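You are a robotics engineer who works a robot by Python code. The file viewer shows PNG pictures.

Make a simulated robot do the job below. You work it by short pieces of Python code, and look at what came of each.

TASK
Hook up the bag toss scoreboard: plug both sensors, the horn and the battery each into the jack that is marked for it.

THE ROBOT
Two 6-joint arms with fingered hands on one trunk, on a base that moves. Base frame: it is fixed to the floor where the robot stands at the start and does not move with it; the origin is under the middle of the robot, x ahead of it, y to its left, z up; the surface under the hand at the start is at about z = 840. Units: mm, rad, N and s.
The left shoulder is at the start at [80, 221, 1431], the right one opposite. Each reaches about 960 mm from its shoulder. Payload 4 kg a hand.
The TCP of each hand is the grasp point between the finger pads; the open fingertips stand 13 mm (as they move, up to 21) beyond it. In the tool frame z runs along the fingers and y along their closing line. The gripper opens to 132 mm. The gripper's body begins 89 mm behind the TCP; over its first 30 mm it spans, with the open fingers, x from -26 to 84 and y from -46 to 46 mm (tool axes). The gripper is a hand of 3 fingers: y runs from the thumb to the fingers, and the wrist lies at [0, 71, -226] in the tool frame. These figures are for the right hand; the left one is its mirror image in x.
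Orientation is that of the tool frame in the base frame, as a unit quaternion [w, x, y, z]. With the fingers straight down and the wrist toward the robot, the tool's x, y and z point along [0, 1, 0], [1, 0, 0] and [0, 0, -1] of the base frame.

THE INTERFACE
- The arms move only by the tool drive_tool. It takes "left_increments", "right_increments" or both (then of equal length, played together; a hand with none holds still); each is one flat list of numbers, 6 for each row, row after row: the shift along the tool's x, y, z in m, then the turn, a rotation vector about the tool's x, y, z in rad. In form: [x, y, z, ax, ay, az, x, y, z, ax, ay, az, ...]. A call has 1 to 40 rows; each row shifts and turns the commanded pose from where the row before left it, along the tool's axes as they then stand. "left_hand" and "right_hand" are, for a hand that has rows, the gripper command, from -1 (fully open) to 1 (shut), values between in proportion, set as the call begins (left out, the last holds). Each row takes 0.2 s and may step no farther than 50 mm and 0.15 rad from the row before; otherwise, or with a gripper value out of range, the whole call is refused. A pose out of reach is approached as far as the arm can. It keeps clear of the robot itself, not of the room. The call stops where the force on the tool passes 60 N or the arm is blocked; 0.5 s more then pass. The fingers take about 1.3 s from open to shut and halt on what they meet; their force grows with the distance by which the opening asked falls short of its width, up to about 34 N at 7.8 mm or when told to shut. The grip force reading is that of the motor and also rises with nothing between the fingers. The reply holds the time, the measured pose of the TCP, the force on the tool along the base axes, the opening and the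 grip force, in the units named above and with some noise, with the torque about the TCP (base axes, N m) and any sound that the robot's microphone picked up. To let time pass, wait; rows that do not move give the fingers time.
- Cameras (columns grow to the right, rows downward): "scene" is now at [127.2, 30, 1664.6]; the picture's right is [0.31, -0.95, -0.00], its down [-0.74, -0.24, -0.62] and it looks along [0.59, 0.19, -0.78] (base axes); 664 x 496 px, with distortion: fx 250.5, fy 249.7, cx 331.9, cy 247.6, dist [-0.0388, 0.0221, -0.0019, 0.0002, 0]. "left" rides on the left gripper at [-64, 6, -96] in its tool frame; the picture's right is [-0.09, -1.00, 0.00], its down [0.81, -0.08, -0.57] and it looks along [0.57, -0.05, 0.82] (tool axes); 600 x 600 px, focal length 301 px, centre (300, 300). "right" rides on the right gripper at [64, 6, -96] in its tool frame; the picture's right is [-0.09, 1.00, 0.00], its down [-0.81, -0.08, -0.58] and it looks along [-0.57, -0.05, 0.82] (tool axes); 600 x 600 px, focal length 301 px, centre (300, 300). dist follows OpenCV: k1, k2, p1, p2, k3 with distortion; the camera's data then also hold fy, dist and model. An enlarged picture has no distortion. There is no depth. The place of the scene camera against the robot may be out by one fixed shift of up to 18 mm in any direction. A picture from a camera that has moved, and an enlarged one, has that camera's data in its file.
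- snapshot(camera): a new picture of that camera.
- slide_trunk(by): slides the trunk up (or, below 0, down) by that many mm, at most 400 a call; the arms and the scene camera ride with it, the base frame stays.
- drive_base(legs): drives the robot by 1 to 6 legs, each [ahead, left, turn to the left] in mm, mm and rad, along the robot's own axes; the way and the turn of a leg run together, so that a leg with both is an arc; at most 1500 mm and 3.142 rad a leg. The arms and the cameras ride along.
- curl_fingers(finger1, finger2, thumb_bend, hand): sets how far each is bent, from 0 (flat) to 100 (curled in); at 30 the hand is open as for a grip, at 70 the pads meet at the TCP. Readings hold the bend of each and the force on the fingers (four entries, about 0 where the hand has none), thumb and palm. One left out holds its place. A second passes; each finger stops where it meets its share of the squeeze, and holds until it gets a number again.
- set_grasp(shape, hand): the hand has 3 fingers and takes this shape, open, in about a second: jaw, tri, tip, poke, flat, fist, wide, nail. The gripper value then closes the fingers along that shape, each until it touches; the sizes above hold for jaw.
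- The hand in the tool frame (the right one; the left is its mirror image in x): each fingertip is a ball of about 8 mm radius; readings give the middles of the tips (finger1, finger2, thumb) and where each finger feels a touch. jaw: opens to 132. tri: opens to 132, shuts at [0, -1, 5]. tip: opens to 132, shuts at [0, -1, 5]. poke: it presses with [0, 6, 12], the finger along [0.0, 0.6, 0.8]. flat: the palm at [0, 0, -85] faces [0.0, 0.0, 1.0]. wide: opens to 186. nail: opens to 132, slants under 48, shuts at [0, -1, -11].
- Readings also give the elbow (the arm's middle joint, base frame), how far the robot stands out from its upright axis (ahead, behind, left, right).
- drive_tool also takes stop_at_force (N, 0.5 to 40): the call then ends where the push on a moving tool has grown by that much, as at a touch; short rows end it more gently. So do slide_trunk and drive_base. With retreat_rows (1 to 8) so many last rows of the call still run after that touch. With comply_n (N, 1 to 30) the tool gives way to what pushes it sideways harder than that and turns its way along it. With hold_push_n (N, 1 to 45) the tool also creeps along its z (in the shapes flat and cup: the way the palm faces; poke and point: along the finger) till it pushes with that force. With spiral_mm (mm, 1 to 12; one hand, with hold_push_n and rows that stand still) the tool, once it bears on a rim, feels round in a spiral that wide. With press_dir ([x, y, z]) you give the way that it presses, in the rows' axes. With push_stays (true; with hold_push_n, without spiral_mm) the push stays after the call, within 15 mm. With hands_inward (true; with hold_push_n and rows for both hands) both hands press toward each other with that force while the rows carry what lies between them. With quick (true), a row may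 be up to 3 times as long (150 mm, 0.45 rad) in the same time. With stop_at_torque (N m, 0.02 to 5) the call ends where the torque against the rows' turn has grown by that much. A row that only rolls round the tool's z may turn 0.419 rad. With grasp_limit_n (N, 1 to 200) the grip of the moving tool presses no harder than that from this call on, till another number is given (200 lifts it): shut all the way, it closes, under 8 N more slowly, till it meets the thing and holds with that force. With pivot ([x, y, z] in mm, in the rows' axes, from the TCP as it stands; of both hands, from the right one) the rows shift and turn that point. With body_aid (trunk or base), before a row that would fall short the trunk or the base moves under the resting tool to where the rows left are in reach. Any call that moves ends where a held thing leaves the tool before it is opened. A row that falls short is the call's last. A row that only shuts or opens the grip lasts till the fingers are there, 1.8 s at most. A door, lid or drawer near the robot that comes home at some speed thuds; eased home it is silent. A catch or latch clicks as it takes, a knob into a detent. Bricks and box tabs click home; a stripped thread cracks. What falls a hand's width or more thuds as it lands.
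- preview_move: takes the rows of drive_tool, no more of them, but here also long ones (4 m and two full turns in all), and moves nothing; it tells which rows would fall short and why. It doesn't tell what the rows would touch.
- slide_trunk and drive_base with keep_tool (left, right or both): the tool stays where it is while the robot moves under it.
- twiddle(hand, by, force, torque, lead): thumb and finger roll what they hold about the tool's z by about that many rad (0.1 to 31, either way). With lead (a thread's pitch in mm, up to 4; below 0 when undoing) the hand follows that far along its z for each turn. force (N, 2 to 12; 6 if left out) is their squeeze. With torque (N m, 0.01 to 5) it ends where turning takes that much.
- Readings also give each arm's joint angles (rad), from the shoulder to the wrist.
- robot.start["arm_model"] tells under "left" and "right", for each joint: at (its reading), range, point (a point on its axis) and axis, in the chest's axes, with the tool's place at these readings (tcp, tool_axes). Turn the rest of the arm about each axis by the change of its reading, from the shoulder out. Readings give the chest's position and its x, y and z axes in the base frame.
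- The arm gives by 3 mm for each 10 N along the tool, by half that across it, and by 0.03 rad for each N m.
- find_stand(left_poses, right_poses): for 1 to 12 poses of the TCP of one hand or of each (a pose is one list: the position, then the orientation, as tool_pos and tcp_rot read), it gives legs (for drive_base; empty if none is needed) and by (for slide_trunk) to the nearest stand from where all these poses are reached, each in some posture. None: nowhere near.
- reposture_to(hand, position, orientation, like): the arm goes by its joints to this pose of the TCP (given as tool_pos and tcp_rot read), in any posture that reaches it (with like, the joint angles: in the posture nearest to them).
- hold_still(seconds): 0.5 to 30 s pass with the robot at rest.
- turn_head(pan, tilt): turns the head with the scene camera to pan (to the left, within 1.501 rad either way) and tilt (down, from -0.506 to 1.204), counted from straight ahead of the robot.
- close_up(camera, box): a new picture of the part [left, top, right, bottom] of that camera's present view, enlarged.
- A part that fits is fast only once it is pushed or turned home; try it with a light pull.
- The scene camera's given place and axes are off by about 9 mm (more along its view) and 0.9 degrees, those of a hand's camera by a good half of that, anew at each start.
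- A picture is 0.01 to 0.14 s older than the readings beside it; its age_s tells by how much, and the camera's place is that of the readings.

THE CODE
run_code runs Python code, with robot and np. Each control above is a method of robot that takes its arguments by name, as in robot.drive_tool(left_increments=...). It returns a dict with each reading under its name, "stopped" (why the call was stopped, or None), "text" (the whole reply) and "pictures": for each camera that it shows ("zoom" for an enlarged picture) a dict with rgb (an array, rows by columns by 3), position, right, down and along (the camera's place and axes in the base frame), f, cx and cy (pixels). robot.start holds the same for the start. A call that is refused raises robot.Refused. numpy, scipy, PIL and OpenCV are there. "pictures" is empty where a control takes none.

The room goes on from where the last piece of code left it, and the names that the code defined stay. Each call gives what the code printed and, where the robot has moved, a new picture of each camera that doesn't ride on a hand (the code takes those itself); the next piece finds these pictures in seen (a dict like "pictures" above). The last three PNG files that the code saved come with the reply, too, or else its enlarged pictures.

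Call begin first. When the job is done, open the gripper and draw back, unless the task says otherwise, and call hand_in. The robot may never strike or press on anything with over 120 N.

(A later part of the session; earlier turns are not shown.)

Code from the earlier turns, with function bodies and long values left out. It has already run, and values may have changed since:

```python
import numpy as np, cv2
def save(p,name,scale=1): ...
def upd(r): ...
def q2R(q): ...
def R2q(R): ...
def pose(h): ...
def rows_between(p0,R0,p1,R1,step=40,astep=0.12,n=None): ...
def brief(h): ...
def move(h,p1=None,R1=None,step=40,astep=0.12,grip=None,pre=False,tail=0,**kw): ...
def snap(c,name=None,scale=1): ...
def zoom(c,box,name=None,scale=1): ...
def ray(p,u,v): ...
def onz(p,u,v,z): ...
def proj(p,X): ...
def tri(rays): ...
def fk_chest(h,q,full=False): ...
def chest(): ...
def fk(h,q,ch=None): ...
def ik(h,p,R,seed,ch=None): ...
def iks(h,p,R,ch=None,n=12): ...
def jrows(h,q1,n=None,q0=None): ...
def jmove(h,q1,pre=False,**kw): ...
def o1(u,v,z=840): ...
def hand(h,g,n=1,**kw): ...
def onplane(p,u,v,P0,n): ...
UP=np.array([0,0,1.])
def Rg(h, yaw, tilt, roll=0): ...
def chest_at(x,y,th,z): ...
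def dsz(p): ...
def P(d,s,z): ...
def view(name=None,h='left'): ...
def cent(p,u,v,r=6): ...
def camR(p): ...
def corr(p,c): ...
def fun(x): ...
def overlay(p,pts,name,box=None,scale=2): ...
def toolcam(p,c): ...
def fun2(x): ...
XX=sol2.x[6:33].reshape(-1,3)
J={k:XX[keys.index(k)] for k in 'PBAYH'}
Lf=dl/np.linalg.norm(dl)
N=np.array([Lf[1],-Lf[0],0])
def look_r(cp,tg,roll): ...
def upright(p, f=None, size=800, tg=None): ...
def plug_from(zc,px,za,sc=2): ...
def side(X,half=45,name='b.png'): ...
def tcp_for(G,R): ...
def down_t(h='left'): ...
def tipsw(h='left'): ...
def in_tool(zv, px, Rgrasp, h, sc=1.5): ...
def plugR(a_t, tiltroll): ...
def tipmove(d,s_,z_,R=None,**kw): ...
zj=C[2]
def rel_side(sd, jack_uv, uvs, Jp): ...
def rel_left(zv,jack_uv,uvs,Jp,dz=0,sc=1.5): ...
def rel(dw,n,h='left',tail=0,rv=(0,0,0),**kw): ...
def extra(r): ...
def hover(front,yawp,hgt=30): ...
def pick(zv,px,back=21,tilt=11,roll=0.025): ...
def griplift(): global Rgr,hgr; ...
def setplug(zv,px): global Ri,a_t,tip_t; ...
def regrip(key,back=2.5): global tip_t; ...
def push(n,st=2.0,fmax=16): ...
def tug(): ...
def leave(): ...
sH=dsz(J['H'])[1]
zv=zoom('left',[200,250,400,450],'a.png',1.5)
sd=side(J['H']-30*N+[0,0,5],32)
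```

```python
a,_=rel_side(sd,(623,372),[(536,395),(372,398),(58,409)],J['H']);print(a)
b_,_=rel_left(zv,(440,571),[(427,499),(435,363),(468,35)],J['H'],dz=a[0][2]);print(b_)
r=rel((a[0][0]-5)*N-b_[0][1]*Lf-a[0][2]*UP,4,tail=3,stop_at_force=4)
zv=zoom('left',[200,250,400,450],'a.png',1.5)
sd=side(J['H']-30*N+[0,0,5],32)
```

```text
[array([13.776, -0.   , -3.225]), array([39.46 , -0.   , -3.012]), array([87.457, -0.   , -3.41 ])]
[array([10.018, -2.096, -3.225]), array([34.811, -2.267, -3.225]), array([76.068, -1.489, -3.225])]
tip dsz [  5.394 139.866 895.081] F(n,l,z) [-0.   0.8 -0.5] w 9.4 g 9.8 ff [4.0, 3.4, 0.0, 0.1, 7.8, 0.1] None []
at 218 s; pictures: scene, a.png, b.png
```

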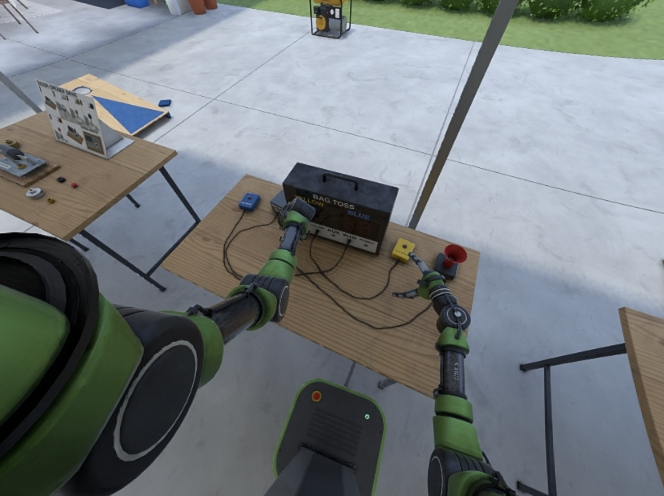

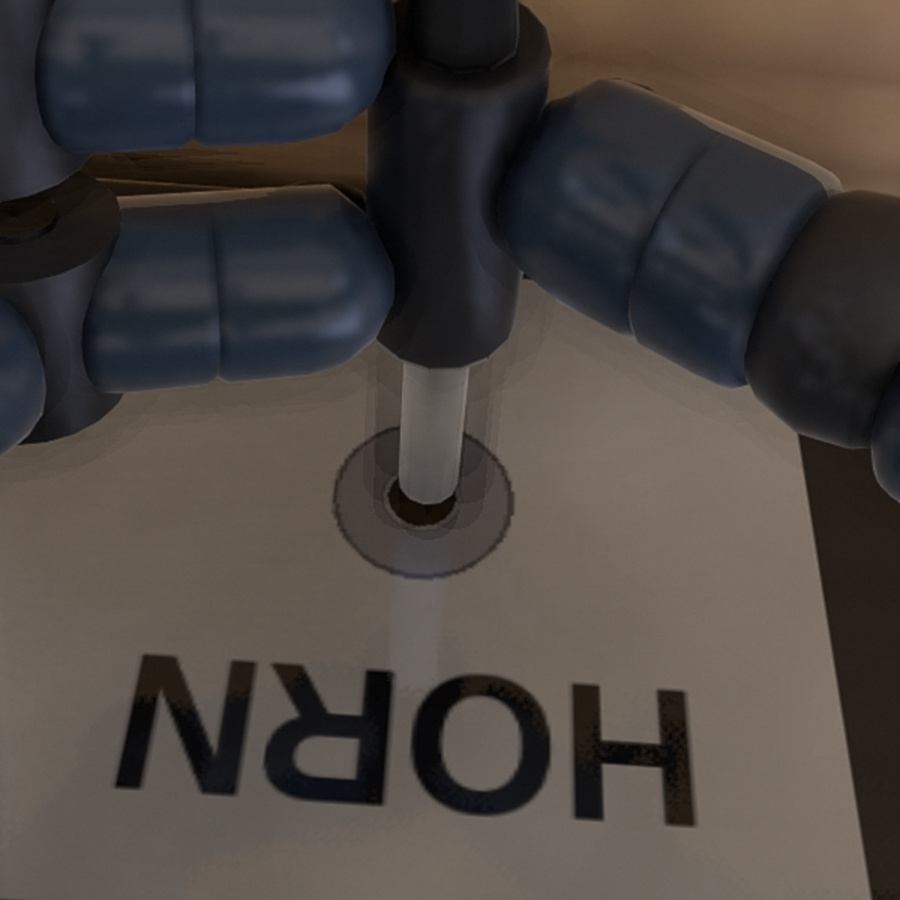

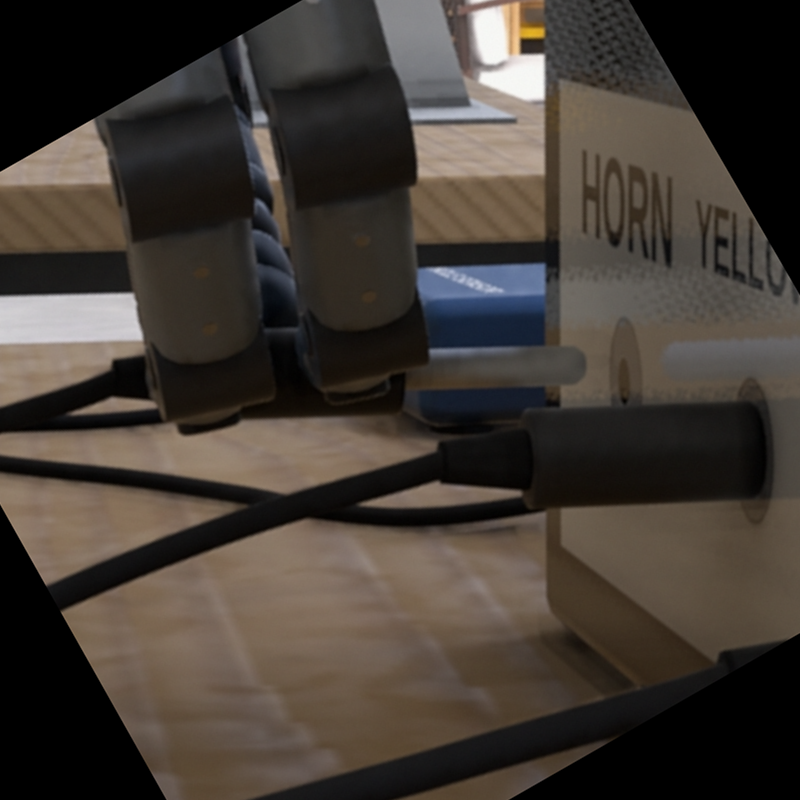

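```python
r=rel(2*N-1.4*UP-0.3*Lf,1,tail=2)
z0=zoom('left',[200,250,400,450],'c.png',1.0)
r=rel(24*N,13,tail=2,stop_at_force=6);extra(r)
zv=zoom('left',[200,220,400,420],'a.png',1.5)
sd=side(J['H']-20*N+[0,0,20],45)
```

```text
tip dsz [  2.407 140.499 893.981] F(n,l,z) [-0.9 -1.2 -0.1] w 9.4 g 9.8 ff [4.2, 3.4, 0.0, 0.0, 7.7, 0.0] None []
tip dsz [-18.363 141.683 893.077] F(n,l,z) [-5.1 -0.7  0.1] w 9.5 g 13.6 ff [5.8, 5.9, 0.1, 0.0, 11.0, 0.0] None []
[] meanF [-4.8 -1.   0.3]
at 221 s; pictures: scene, c.png, a.png, b.png
```

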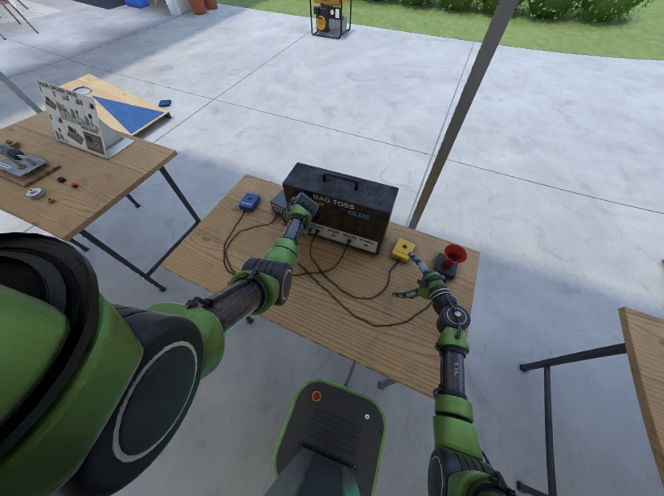

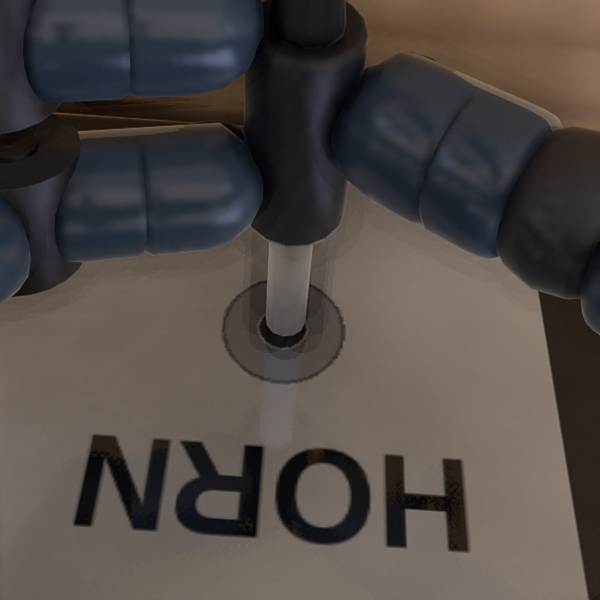

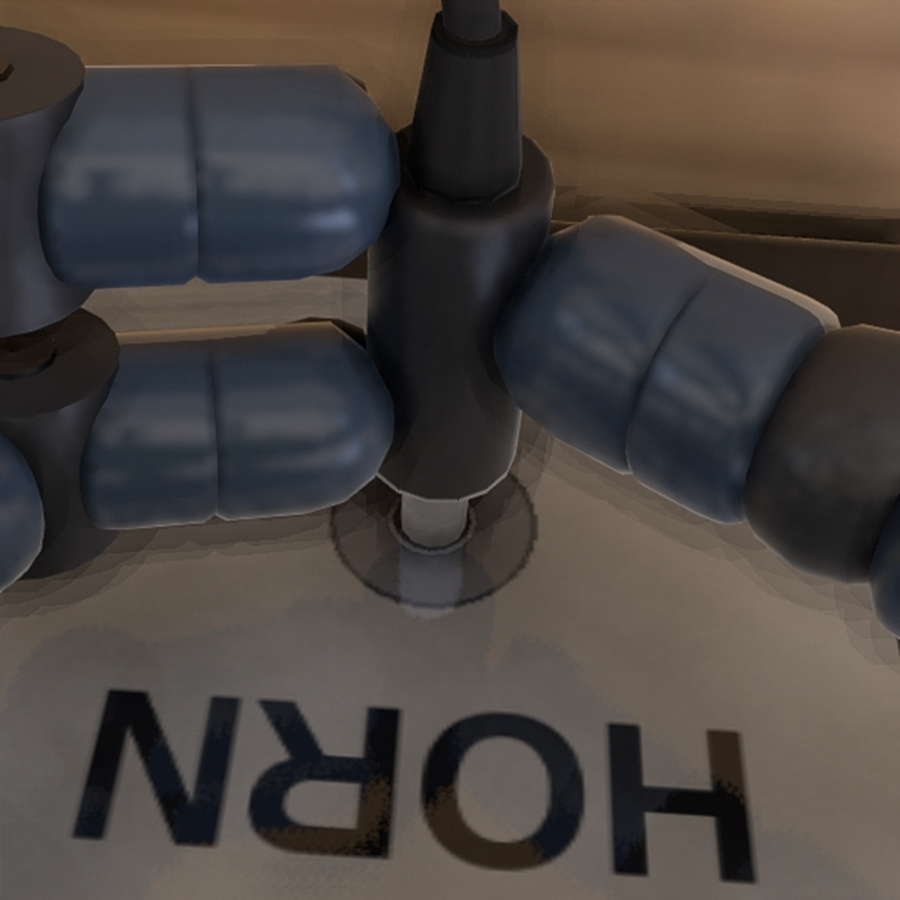

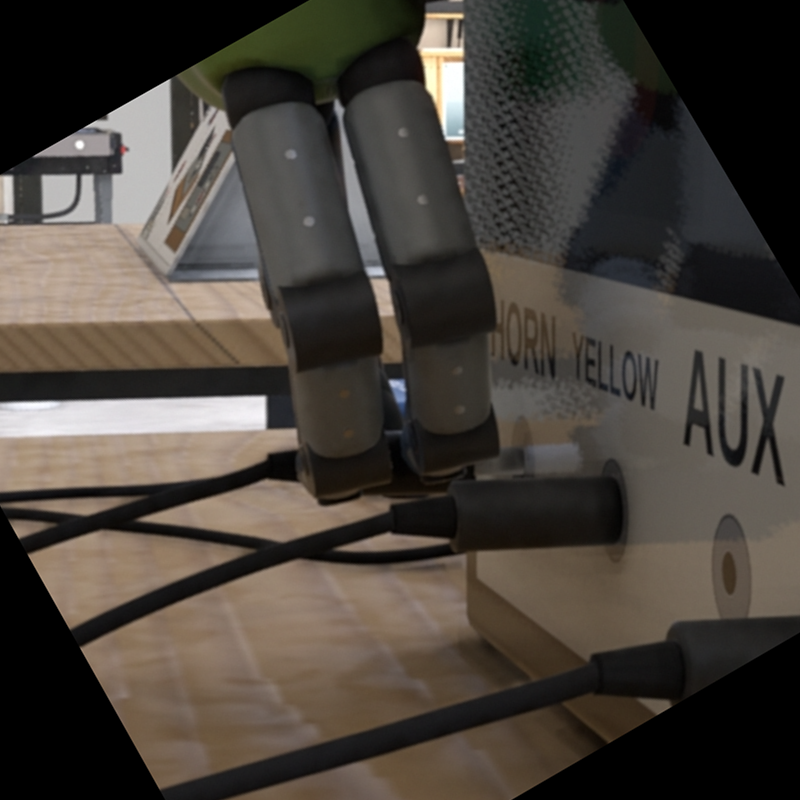

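```python
regrip('H',back=4.0)
sd0=side(J['H']-20*N+[0,0,20],45,'c.png')
ok=push(8);print(ok)
zv=zoom('left',[200,220,400,420],'a.png',1.5)
sd=side(J['H']-20*N+[0,0,20],45)
```

```text
tip dsz [-18.424 141.555 893.377] F(n,l,z) [-3.8 -0.3 -0.7] w 9.5 g 14.2 ff [5.7, 5.6, 0.0, 0.0, 10.6, 0.0] None []
left w 21.9 g 0.0 bend [69.0, 69.0, 48.0] tips [[-12.2, 18.6, -11.2], [12.1, 19.2, -10.6], [0.2, -19.9, -12.1]] ff [0.0, 0.0, 0.0, 0.0, 0.1, 0.1] F [-0.2, -0.4, 0.3] None
[ 31.152 140.109 897.382]
left t 225.0 pos [753.8 375.8 881.1] x [0.894 0.321 0.314] y [ 0.337 -0.942  0.002] z [ 0.297  0.104 -0.949] F [-0.3, 0.6, -0.1] T [0.01, -0.01, 0.02] w 21.8 g 0.1 stop None
left w 9.6 g 21.4 bend [73.0, 72.0, 55.0] tips [[-12.4, 11.8, -12.9], [11.7, 13.0, -10.9], [0.4, -12.0, -13.2]] ff [8.5, 10.2, 0.0, 0.0, 18.9, 0.1] F [0.0, -0.1, -0.2] None
tip dsz [ 34.11  141.609 892.11 ] F(n,l,z) [-3.1 -0.7 -0.3] w 9.0 g 21.6 ff [9.7, 10.8, 0.0, 0.0, 18.9, 0.0] None []
[] meanF [-3.1 -0.7 -0. ]
tip dsz [ 33.512 141.596 892.231] F(n,l,z) [-8.  -0.3  0.4] w 8.8 g 22.1 ff [10.5, 11.2, 0.1, 0.1, 19.5, 0.0] None []
[] meanF [-7.1 -1.4 -0.1]
tip dsz [ 33.935 141.004 891.631] F(n,l,z) [-10.4  -0.2   0.2] w 8.8 g 22.4 ff [11.1, 10.9, 0.1, 0.0, 20.2, 0.0] None []
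[] meanF [-10.1  -0.2   0. ]
tip dsz [ 32.61  140.849 892.531] F(n,l,z) [-12.    0.3   0.5] w 8.9 g 22.0 ff [11.4, 11.0, 0.1, 0.1, 21.3, 0.1] None []
[] meanF [-12.6   0.8   0.5]
tip dsz [ 29.579 140.429 891.132] F(n,l,z) [-10.8   1.4   1.1] w 8.9 g 22.3 ff [10.8, 11.7, 0.1, 0.1, 21.6, 0.0] None []
[] meanF [-12.7   0.3   0.1]
tip dsz [ 28.273 139.326 892.932] F(n,l,z) [-9.9 -1.2 -0.8] w 8.8 g 21.8 ff [10.9, 12.2, 0.0, 0.0, 20.3, 0.0] None []
[] meanF [-10.3  -0.5   0.1]
tip dsz [ 25.711 140.851 892.032] F(n,l,z) [-10.9  -0.2  -0.1] w 8.8 g 21.8 ff [10.8, 11.9, 0.0, 0.0, 20.5, 0.0] None []
[] meanF [-10.3  -0.7   0.1]
tip dsz [ 22.879 140.159 891.932] F(n,l,z) [-10.1   0.4   0.4] w 8.7 g 22.1 ff [10.8, 11.9, 0.0, 0.1, 19.6, 0.0] None ['heard: snap']
['heard: snap'] meanF [-10.   -0.9  -0.2]
True
at 234 s; pictures: scene, c.png, a.png, b.png
```

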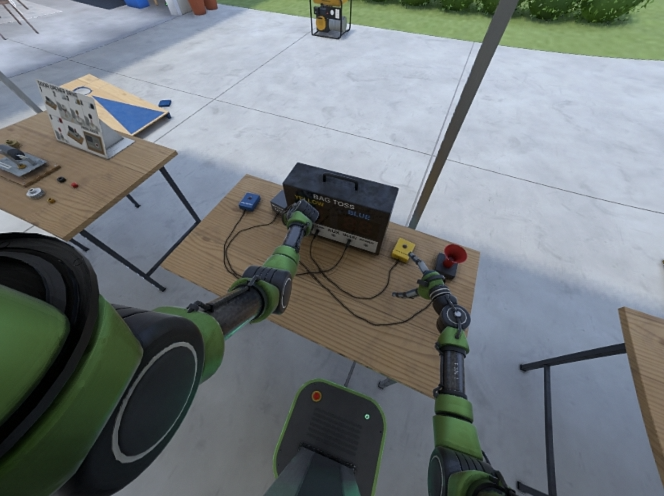

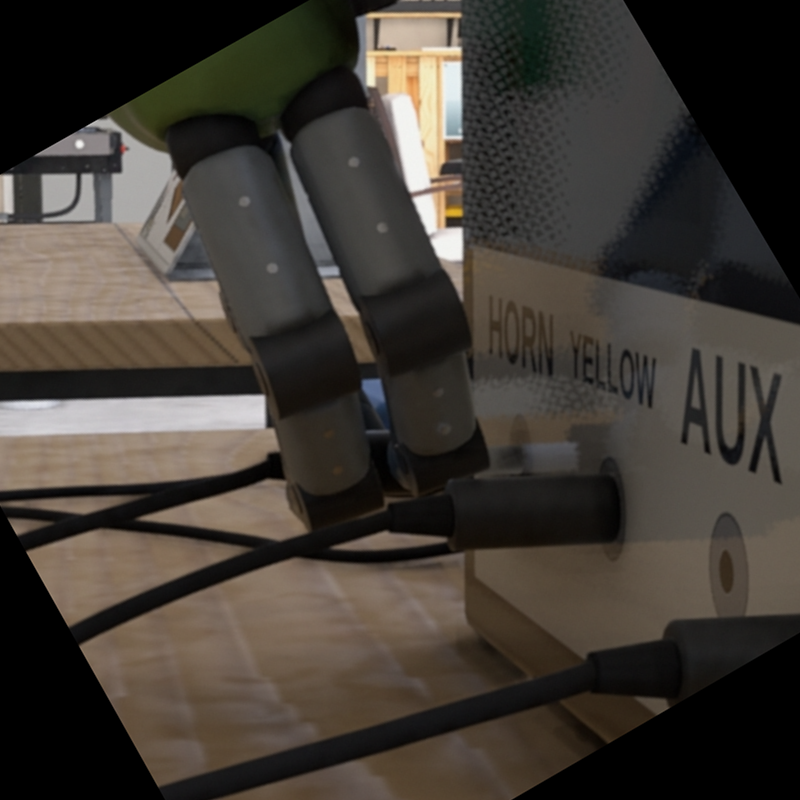

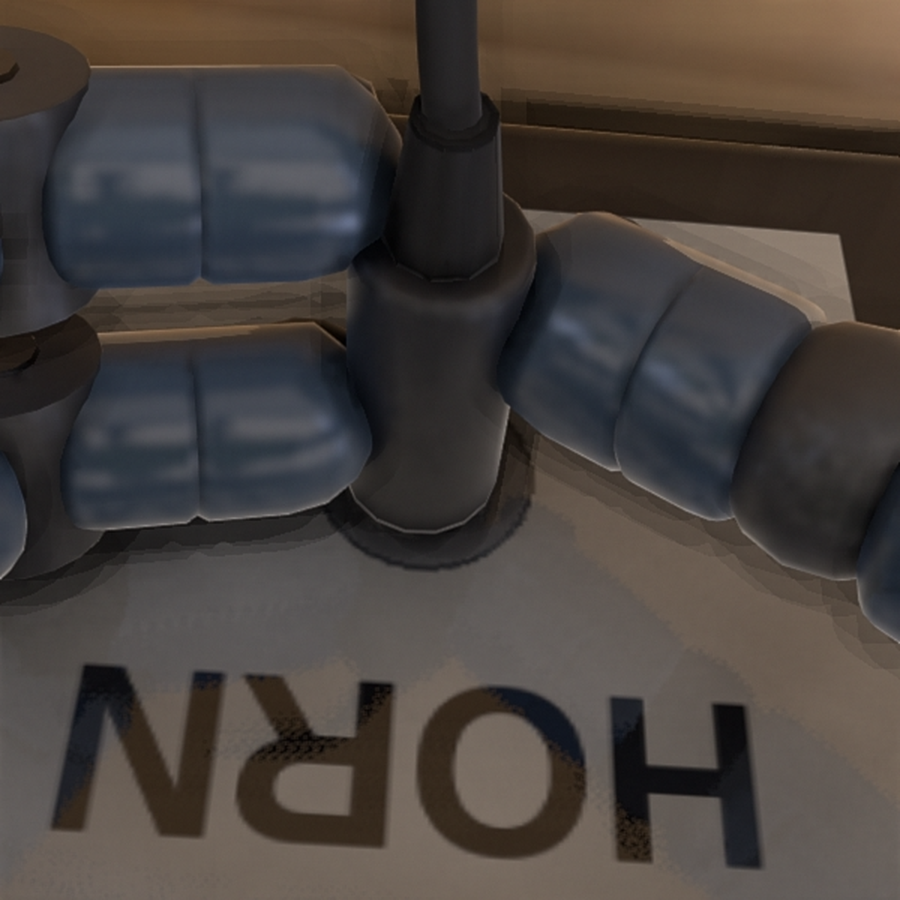

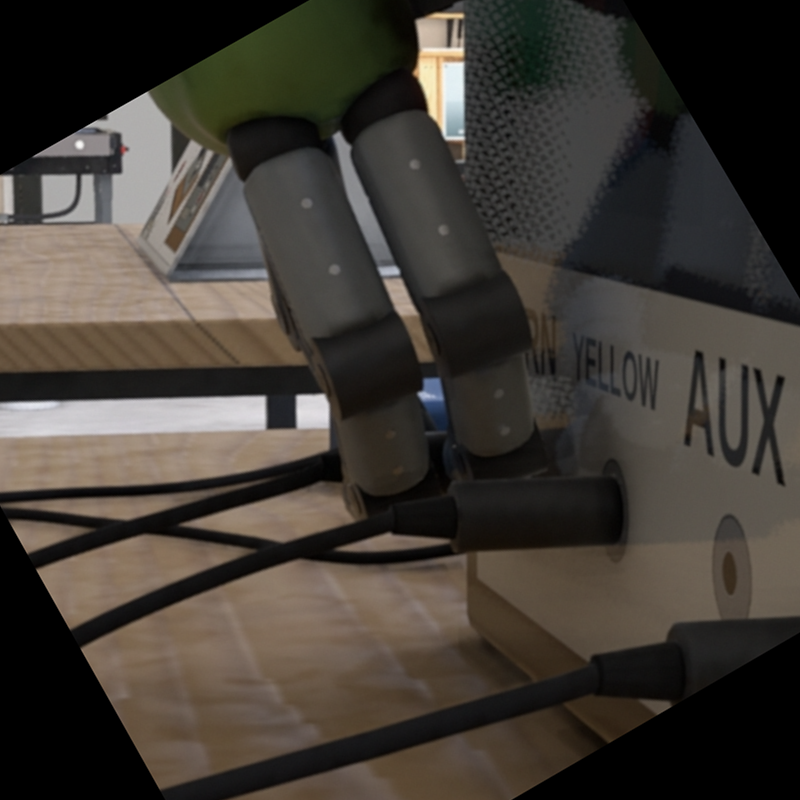

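```python
for i in range(3):
    r=rel(1.3*N,1,tail=3);extra(r)
    if np.array(r['left_mean force'])@N<-13: break
z0=zoom('left',[200,220,400,420],'c.png',1.0)
tug()
hand('left',0.68,2)
rel(-6*N+45*UP,4,tail=1)
rel(-50*N+10*UP,3,tail=1)
sd=side(J['H']-25*N+[0,0,0],30)
hand('left',0.6,1)
yp=np.radians(8.5);fp=XX[8]-9.5*np.array([np.cos(yp),np.sin(yp),0])
zv=hover(fp,yp,60)
zv=snap('left','a.png',1.5)
```

```text
tip dsz [ 22.381 139.769 892.132] F(n,l,z) [-9.8 -0.3  0.9] w 8.4 g 22.1 ff [10.4, 11.1, 0.1, 0.0, 19.5, 0.0] None []
[] meanF [-10.2  -0.4   0.1]
tip dsz [ 22.014 139.831 891.938] F(n,l,z) [-11.5  -1.5   0.4] w 8.4 g 22.3 ff [10.6, 11.8, 0.0, 0.1, 19.9, 0.1] None []
[] meanF [-12.   -0.5   0.8]
tip dsz [ 21.886 139.895 891.938] F(n,l,z) [-15.   -2.2   0. ] w 8.4 g 22.1 ff [11.0, 12.3, 0.1, 0.0, 19.7, 0.0] None []
[] meanF [-14.9  -1.5   0.3]
tip dsz [ 22.053 139.868 891.925] F(n,l,z) [-9.1 -0.3  0.6] w 8.4 g 22.1 ff [10.3, 11.9, 0.1, 0.0, 19.9, 0.0] None []
[] meanF [-9.8 -1.   0.6]
tip dsz [ 22.147 139.902 891.925] F(n,l,z) [-8.5 -1.3  0.7] w 8.4 g 21.3 ff [10.3, 12.0, 0.0, 0.0, 19.6, 0.1] None []
[] meanF [-9.  -0.8  0.4]
tip dsz [ 22.274 139.841 892.025] F(n,l,z) [-6.2 -0.  -0.7] w 8.3 g 21.6 ff [9.9, 11.4, 0.0, 0.1, 19.7, 0.0] None []
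[] meanF [-6.5 -0.1  0.1]
tip dsz [ 22.484 139.908 892.218] F(n,l,z) [-3.6 -0.5  0.2] w 8.3 g 21.7 ff [9.7, 11.1, 0.0, 0.0, 18.8, 0.1] None []
[] meanF [-4.1 -0.6 -0. ]
tip dsz [ 22.582 139.92  892.517] F(n,l,z) [-2.  -1.3  0.1] w 8.3 g 22.2 ff [9.4, 10.5, 0.1, 0.0, 18.6, 0.0] None []
[] meanF [-2.4 -0.5  0.1]
tip dsz [ 23.614 140.849 891.425] F(n,l,z) [ 2.6  1.3 -1.2] w 8.2 g 22.2 ff [8.2, 9.2, 0.0, 0.0, 18.7, 0.1] None []
[] meanF [ 0.9  0.7 -0.3]
tip dsz [ 24.169 140.852 891.518] F(n,l,z) [ 6.5  0.4 -0.2] w 7.8 g 21.8 ff [7.7, 9.3, 0.1, 0.1, 18.0, 0.0] None []
[] meanF [ 6.1  1.1 -0.4]
tip dsz [ 24.02  140.908 891.525] F(n,l,z) [3.6 0.4 0. ] w 7.8 g 22.6 ff [8.4, 9.6, 0.0, 0.0, 17.9, 0.0] None []
[] meanF [ 3.8  0.7 -0.5]
left w 21.3 g 0.1 bend [70.0, 69.0, 48.0] tips [[-12.1, 17.8, -10.8], [12.6, 17.9, -11.6], [-0.6, -19.9, -12.4]] ff [0.1, 0.0, 0.0, 0.0, 0.1, 0.0] F [0.0, 0.1, 0.2] None
tip dsz [ 30.286 141.598 937.61 ] F(n,l,z) [-0.1  0.1 -0.2] w 21.3 g 0.1 ff [0.0, 0.0, 0.0, 0.0, 0.0, 0.0] None []
tip dsz [ 80.054 140.551 949.302] F(n,l,z) [0.8 0.2 0.1] w 21.3 g 0.1 ff [0.0, 0.1, 0.0, 0.0, 0.0, 0.0] None []
left w 25.7 g 0.0 bend [67.0, 67.0, 48.0] tips [[-12.0, 21.0, -10.6], [12.0, 21.7, -9.8], [-0.4, -21.7, -12.1]] ff [0.1, 0.1, 0.0, 0.0, 0.0, 0.0] F [-0.3, 0.1, -0.1] None
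left t 251.2 pos [589.9 374.1 938.7] x [0.97 0.15 0.19] y [ 0.148 -0.989  0.026] z [ 0.191  0.002 -0.982] F [-0.5, 0.1, -0.4] T [-0.02, 0.01, 0.01] w 25.9 g 0.1 stop None
left t 252.3 pos [590.8 374.7 895.2] x [0.971 0.15  0.188] y [ 0.148 -0.989  0.026] z [ 0.189  0.002 -0.982] F [-0.1, -0.3, -0.2] T [-0.01, -0.01, 0.01] w 25.9 g 0.0 stop None
at 252 s; pictures: scene, c.png, b.png, a.png
```

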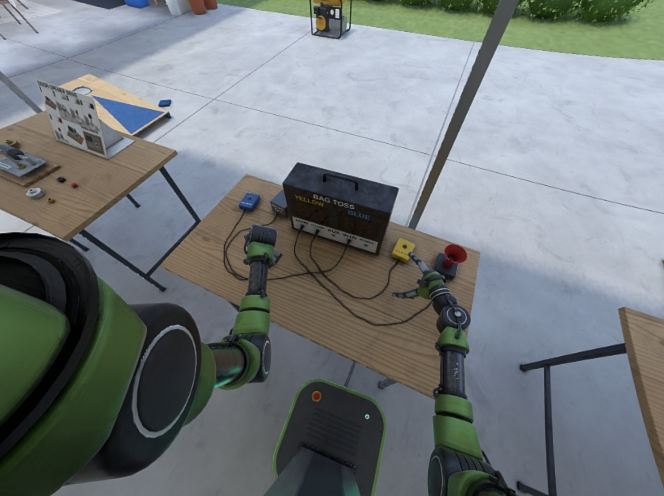

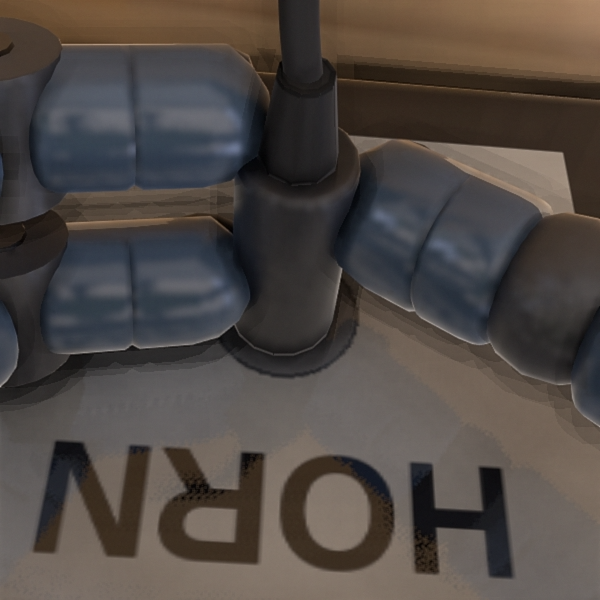

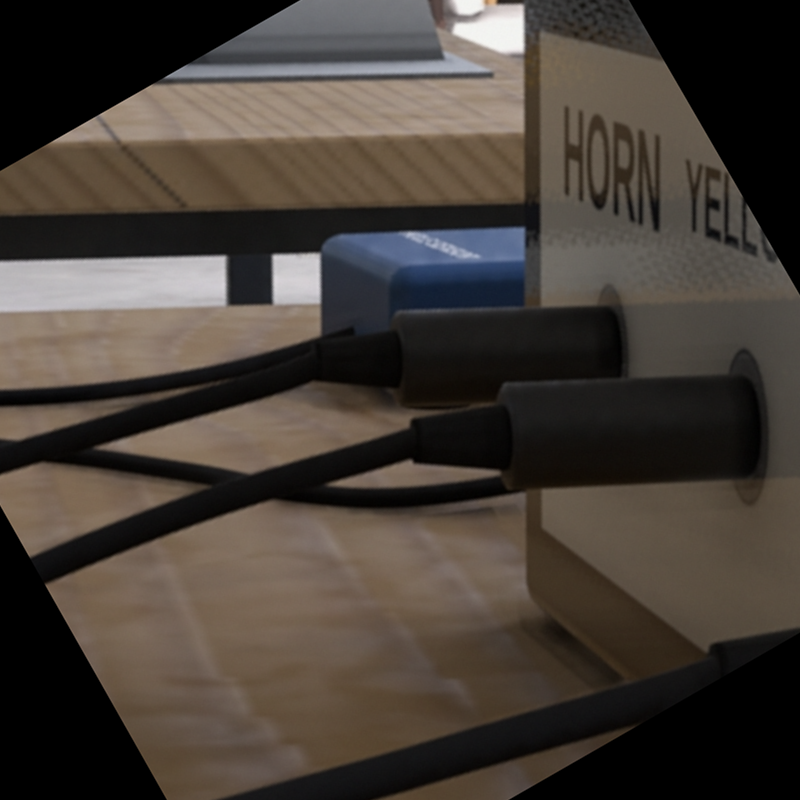

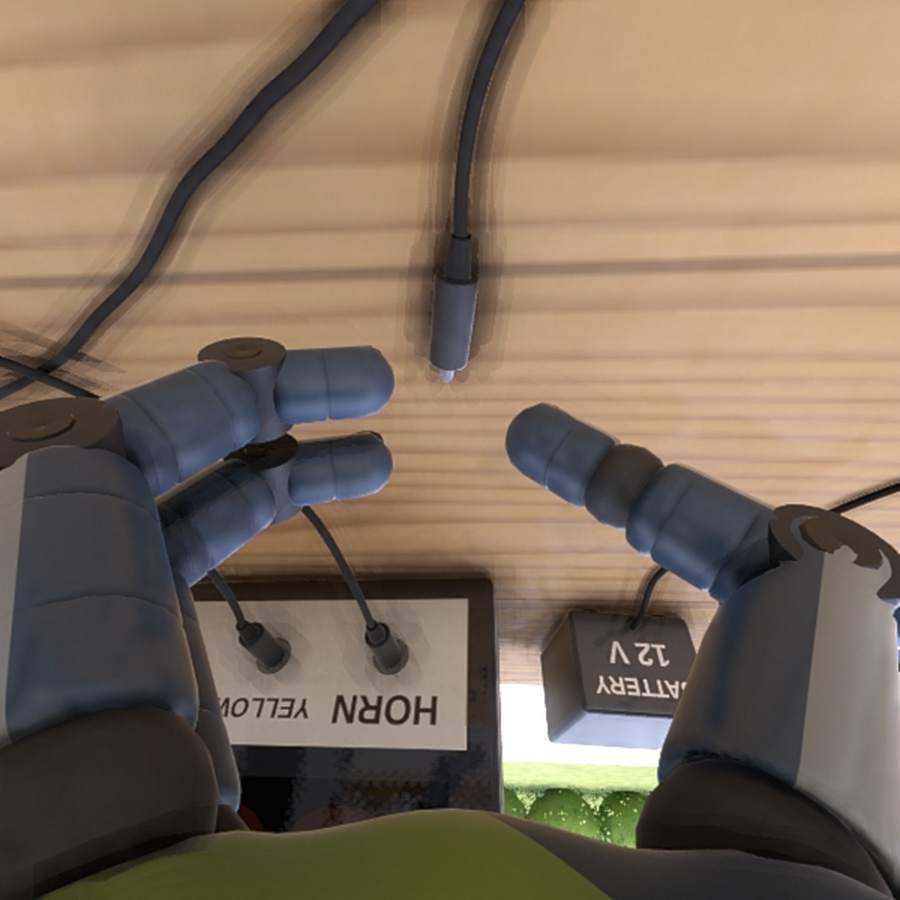

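```python
zv=hover(fp,yp,30)
```

```text
left t 252.8 pos [588.1 373.3 895. ] x [0.971 0.15  0.188] y [ 0.148 -0.989  0.026] z [ 0.189  0.002 -0.982] F [0.1, -0.5, -0.6] T [-0.02, 0.01, -0.03] w 25.9 g 0.1 stop None
left t 253.6 pos [590.3 374.7 867.4] x [0.97  0.15  0.192] y [ 0.148 -0.989  0.023] z [ 0.193  0.007 -0.981] F [0.1, 0.6, 0.1] T [0.0, 0.01, -0.01] w 25.9 g 0.1 stop None
at 254 s; pictures: scene, a.png
```

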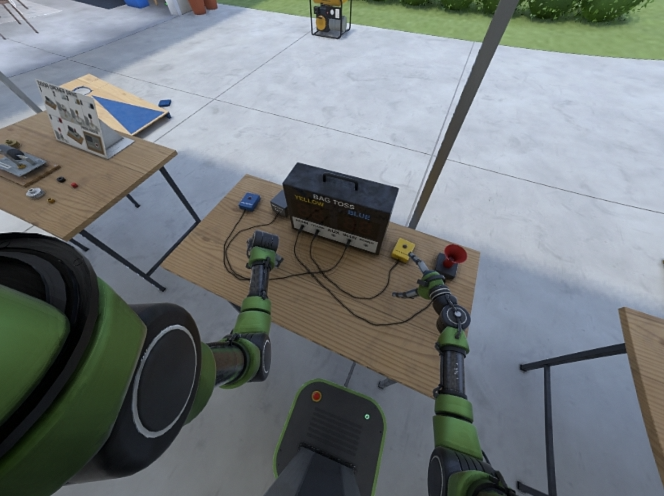

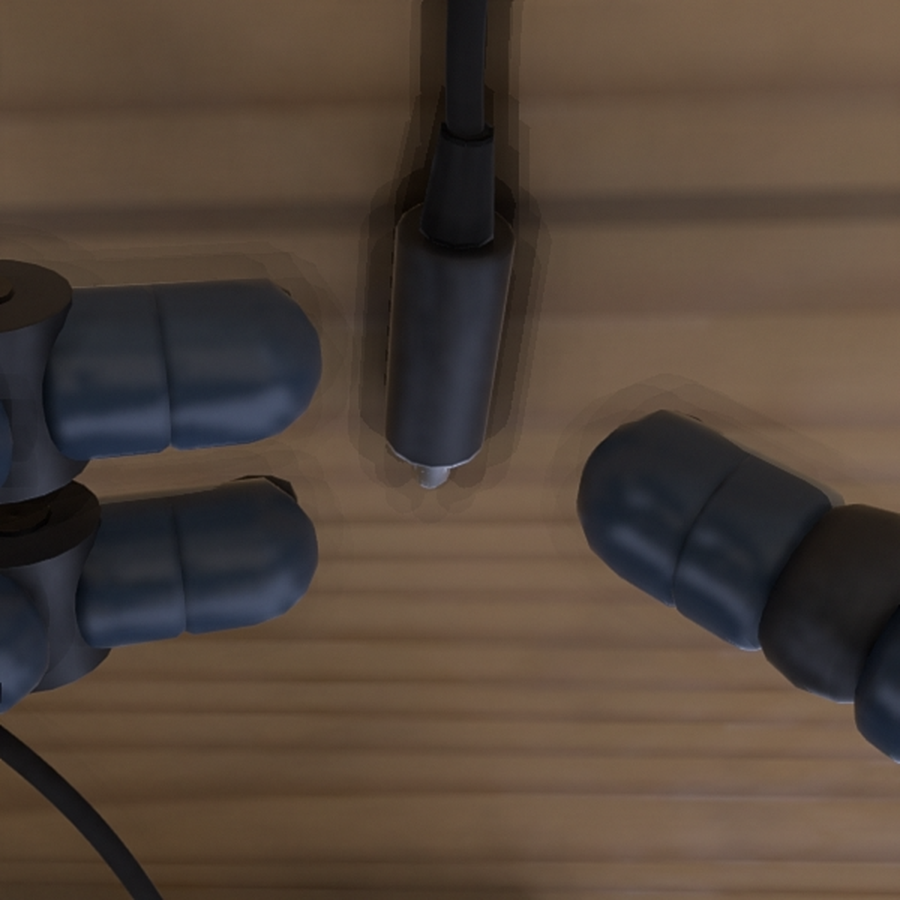

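```python
zv=pick(zv,dict(tip=(431,486),fl=(387,435),fr=(485,443),rl=(397,230),rr=(514,238),rel=(468,121)),back=21.5,tilt=13,roll=0.055)
```

```text
front [608.402 376.531 847.5  ] rear [576.91  371.583 847.5  ] yaw 8.64922040262613 len 31.878218614093733 pin 9.140238877052376 dia 13.466919279938502 13.455120974603856
left t 254.7 pos [588.9 372.4 846.2] x [0.962 0.157 0.225] y [ 0.148 -0.987  0.055] z [ 0.231 -0.02  -0.973] F [0.9, 0.4, 0.3] T [0.0, 0.01, -0.02] w 25.9 g 0.0 stop None
left t 256.5 pos [591.2 372.9 840.9] x [0.962 0.155 0.223] y [ 0.146 -0.988  0.053] z [ 0.229 -0.018 -0.973] F [-0.4, -0.7, 0.9] T [0.03, 0.0, -0.02] w 25.9 g 0.0 stop stopped in row 7 (left hand): the force on the tool changed by as much as was asked; the commanded pose now lies on the row's line, as far along as the tool got
[0.0, 0.1, 0.1, 0.1, 1.4, 0.1] [588.527 373.407 852.077] [587.147 373.297 847.5  ]
left w 25.8 g 0.1 bend [67.0, 67.0, 48.0] tips [[-12.5, 21.2, -10.5], [12.0, 21.7, -9.8], [-0.4, -21.7, -12.1]] ff [0.0, 0.1, 0.1, 0.0, 4.0, 0.0] F [-0.2, -1.1, 3.4] None
left t 257.7 pos [591.1 372.8 840.9] x [0.962 0.156 0.225] y [ 0.149 -0.988  0.051] z [ 0.23  -0.016 -0.973] F [-0.2, -1.1, 3.4] T [0.1, 0.04, -0.02] w 25.8 g 0.1 stop None
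at 258 s; pictures: scene, a.png
```

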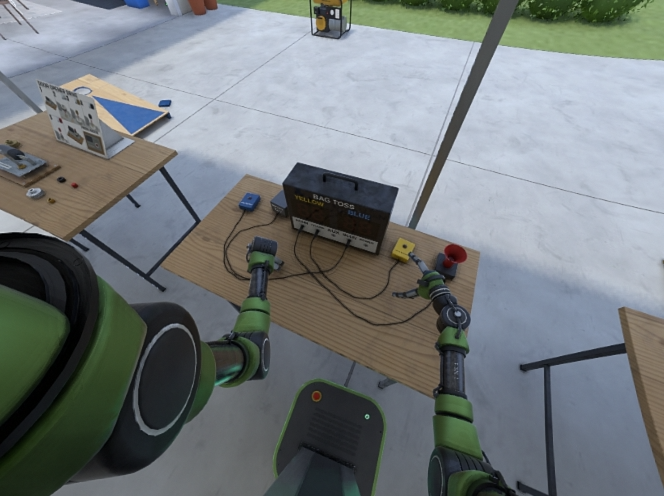

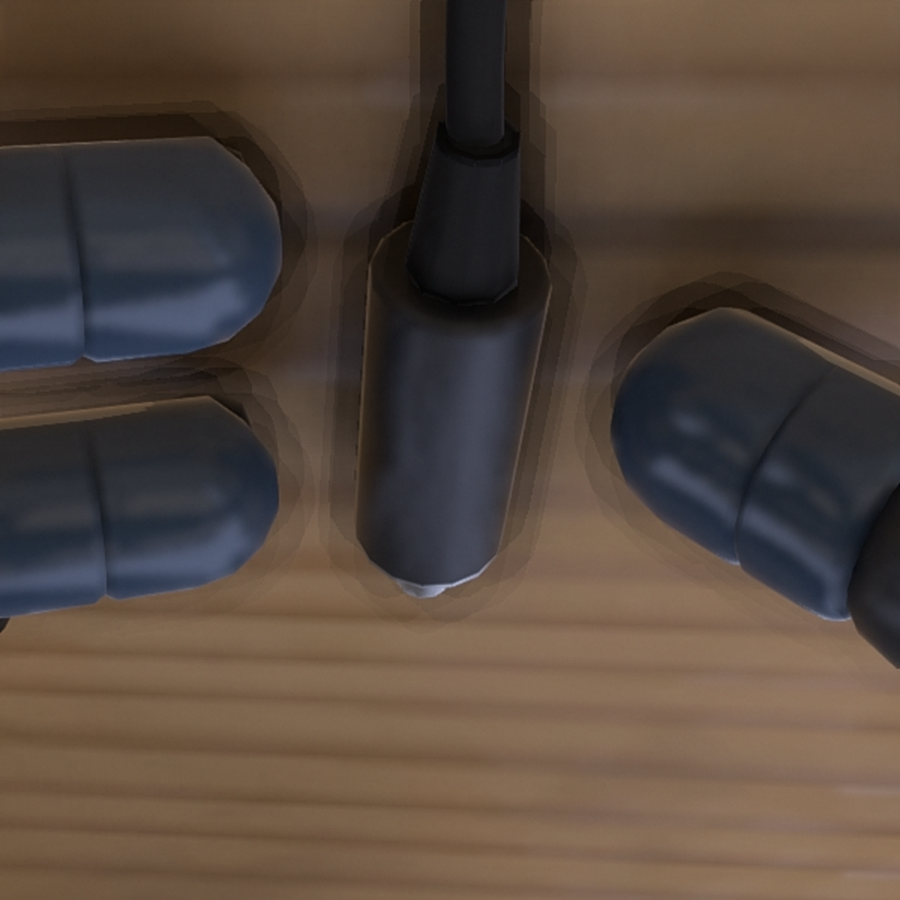

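```python
zv=griplift()
sd=side(pose('left')[0]+10*N+[0,0,10],28)
```

```text
left w 9.2 g 6.0 bend [72.0, 73.0, 54.0] tips [[-12.2, 12.4, -11.3], [11.1, 11.7, -11.6], [-0.1, -13.4, -13.0]] ff [4.9, 2.7, 0.0, 0.0, 6.4, 0.0] F [0.0, -0.7, 4.4] None
left w 9.3 g 13.6 bend [73.0, 73.0, 55.0] tips [[-12.2, 12.4, -11.3], [11.1, 11.7, -11.6], [0.8, -11.4, -14.6]] ff [8.6, 5.7, 0.0, 0.0, 11.4, 0.0] F [0.2, -1.1, 3.9] None
left t 260.9 pos [590.8 372.8 839.9] x [0.962 0.157 0.225] y [ 0.148 -0.987  0.053] z [ 0.231 -0.018 -0.973] F [0.2, -1.1, 3.9] T [-0.05, 0.03, 0.03] w 9.3 g 13.6 stop None
h 7.600000000000023
tip dsz [188.502 194.116 877.172] F(n,l,z) [-0.1  0.   0.3] w 4.0 g 10.8 ff [7.1, 0.7, 0.0, 0.0, 6.8, 0.0] None []
at 262 s; pictures: scene, c.png, a.png, b.png
```

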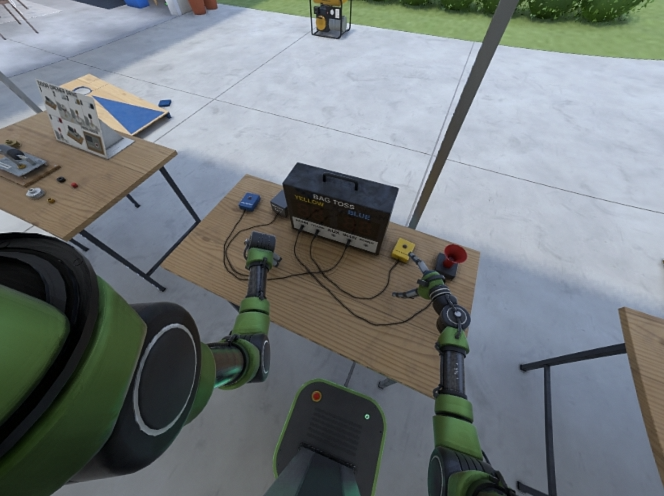

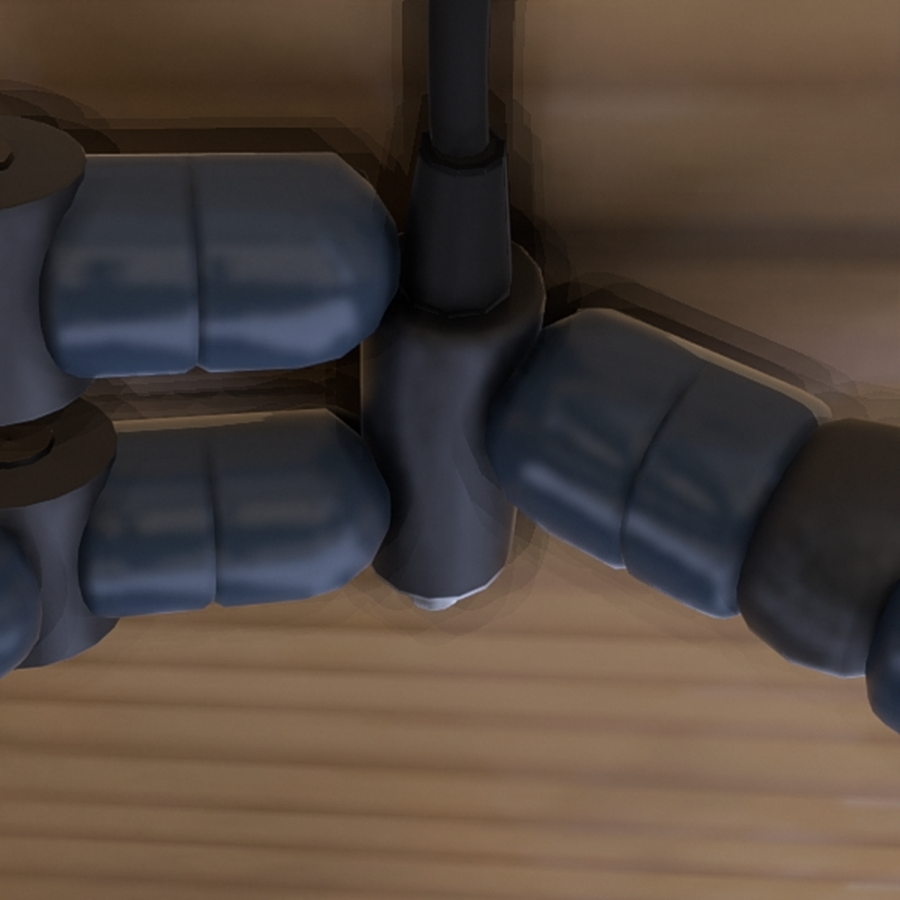

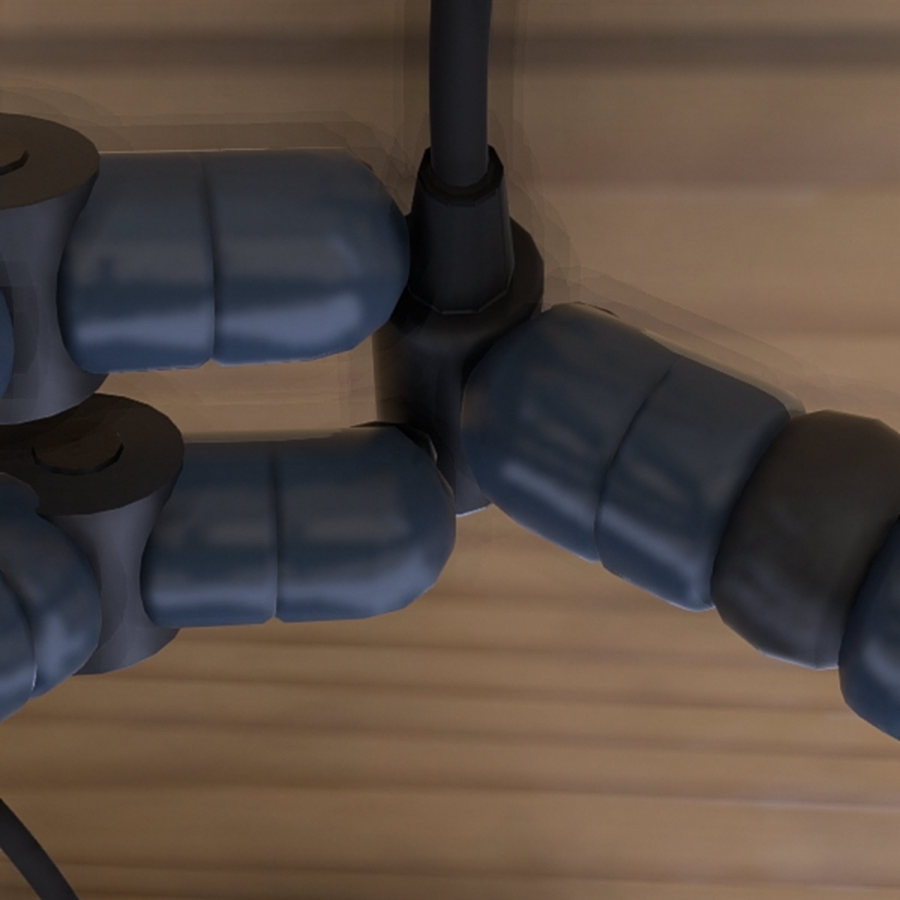

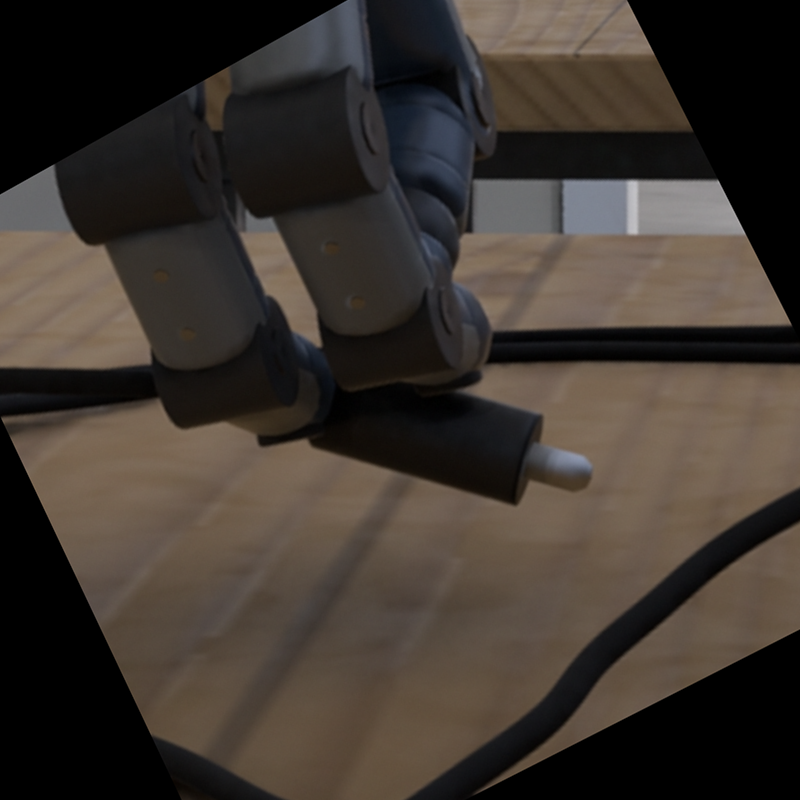

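```python
r=rel(-24*UP,8,tail=1,stop_at_force=2)
r=rel(-1*UP,1,tail=1)
hand('left',0.6,2)
rel(28*UP,3,tail=2)
zv=zoom('left',[170,150,430,410],'a.png',1.5)
```

```text
tip dsz [189.479 195.312 860.267] F(n,l,z) [ 1.3 -0.2  0.7] w 2.7 g 10.7 ff [7.7, 1.8, 0.0, 0.1, 7.8, 0.0] stopped in row 8 (left hand): the force on the tool changed by as much as was asked; the commanded pose now lies on the row's line, as far along as the tool got []
tip dsz [190.884 193.159 860.267] F(n,l,z) [0.4 1.1 1.6] w 2.7 g 12.6 ff [7.9, 2.8, 0.1, 0.0, 9.6, 0.0] None []
left w 26.8 g 0.1 bend [67.0, 68.0, 48.0] tips [[-12.0, 20.5, -10.6], [11.9, 20.9, -10.1], [0.6, -21.4, -12.1]] ff [0.1, 0.1, 0.1, 0.0, 0.1, 0.0] F [0.4, -1.1, -0.1] None
tip dsz [190.055 193.927 886.972] F(n,l,z) [ 0.4  0.8 -1.1] w 26.8 g 0.1 ff [0.0, 0.0, 0.0, 0.0, 0.0, 0.0] None []
at 268 s; pictures: scene, a.png
```

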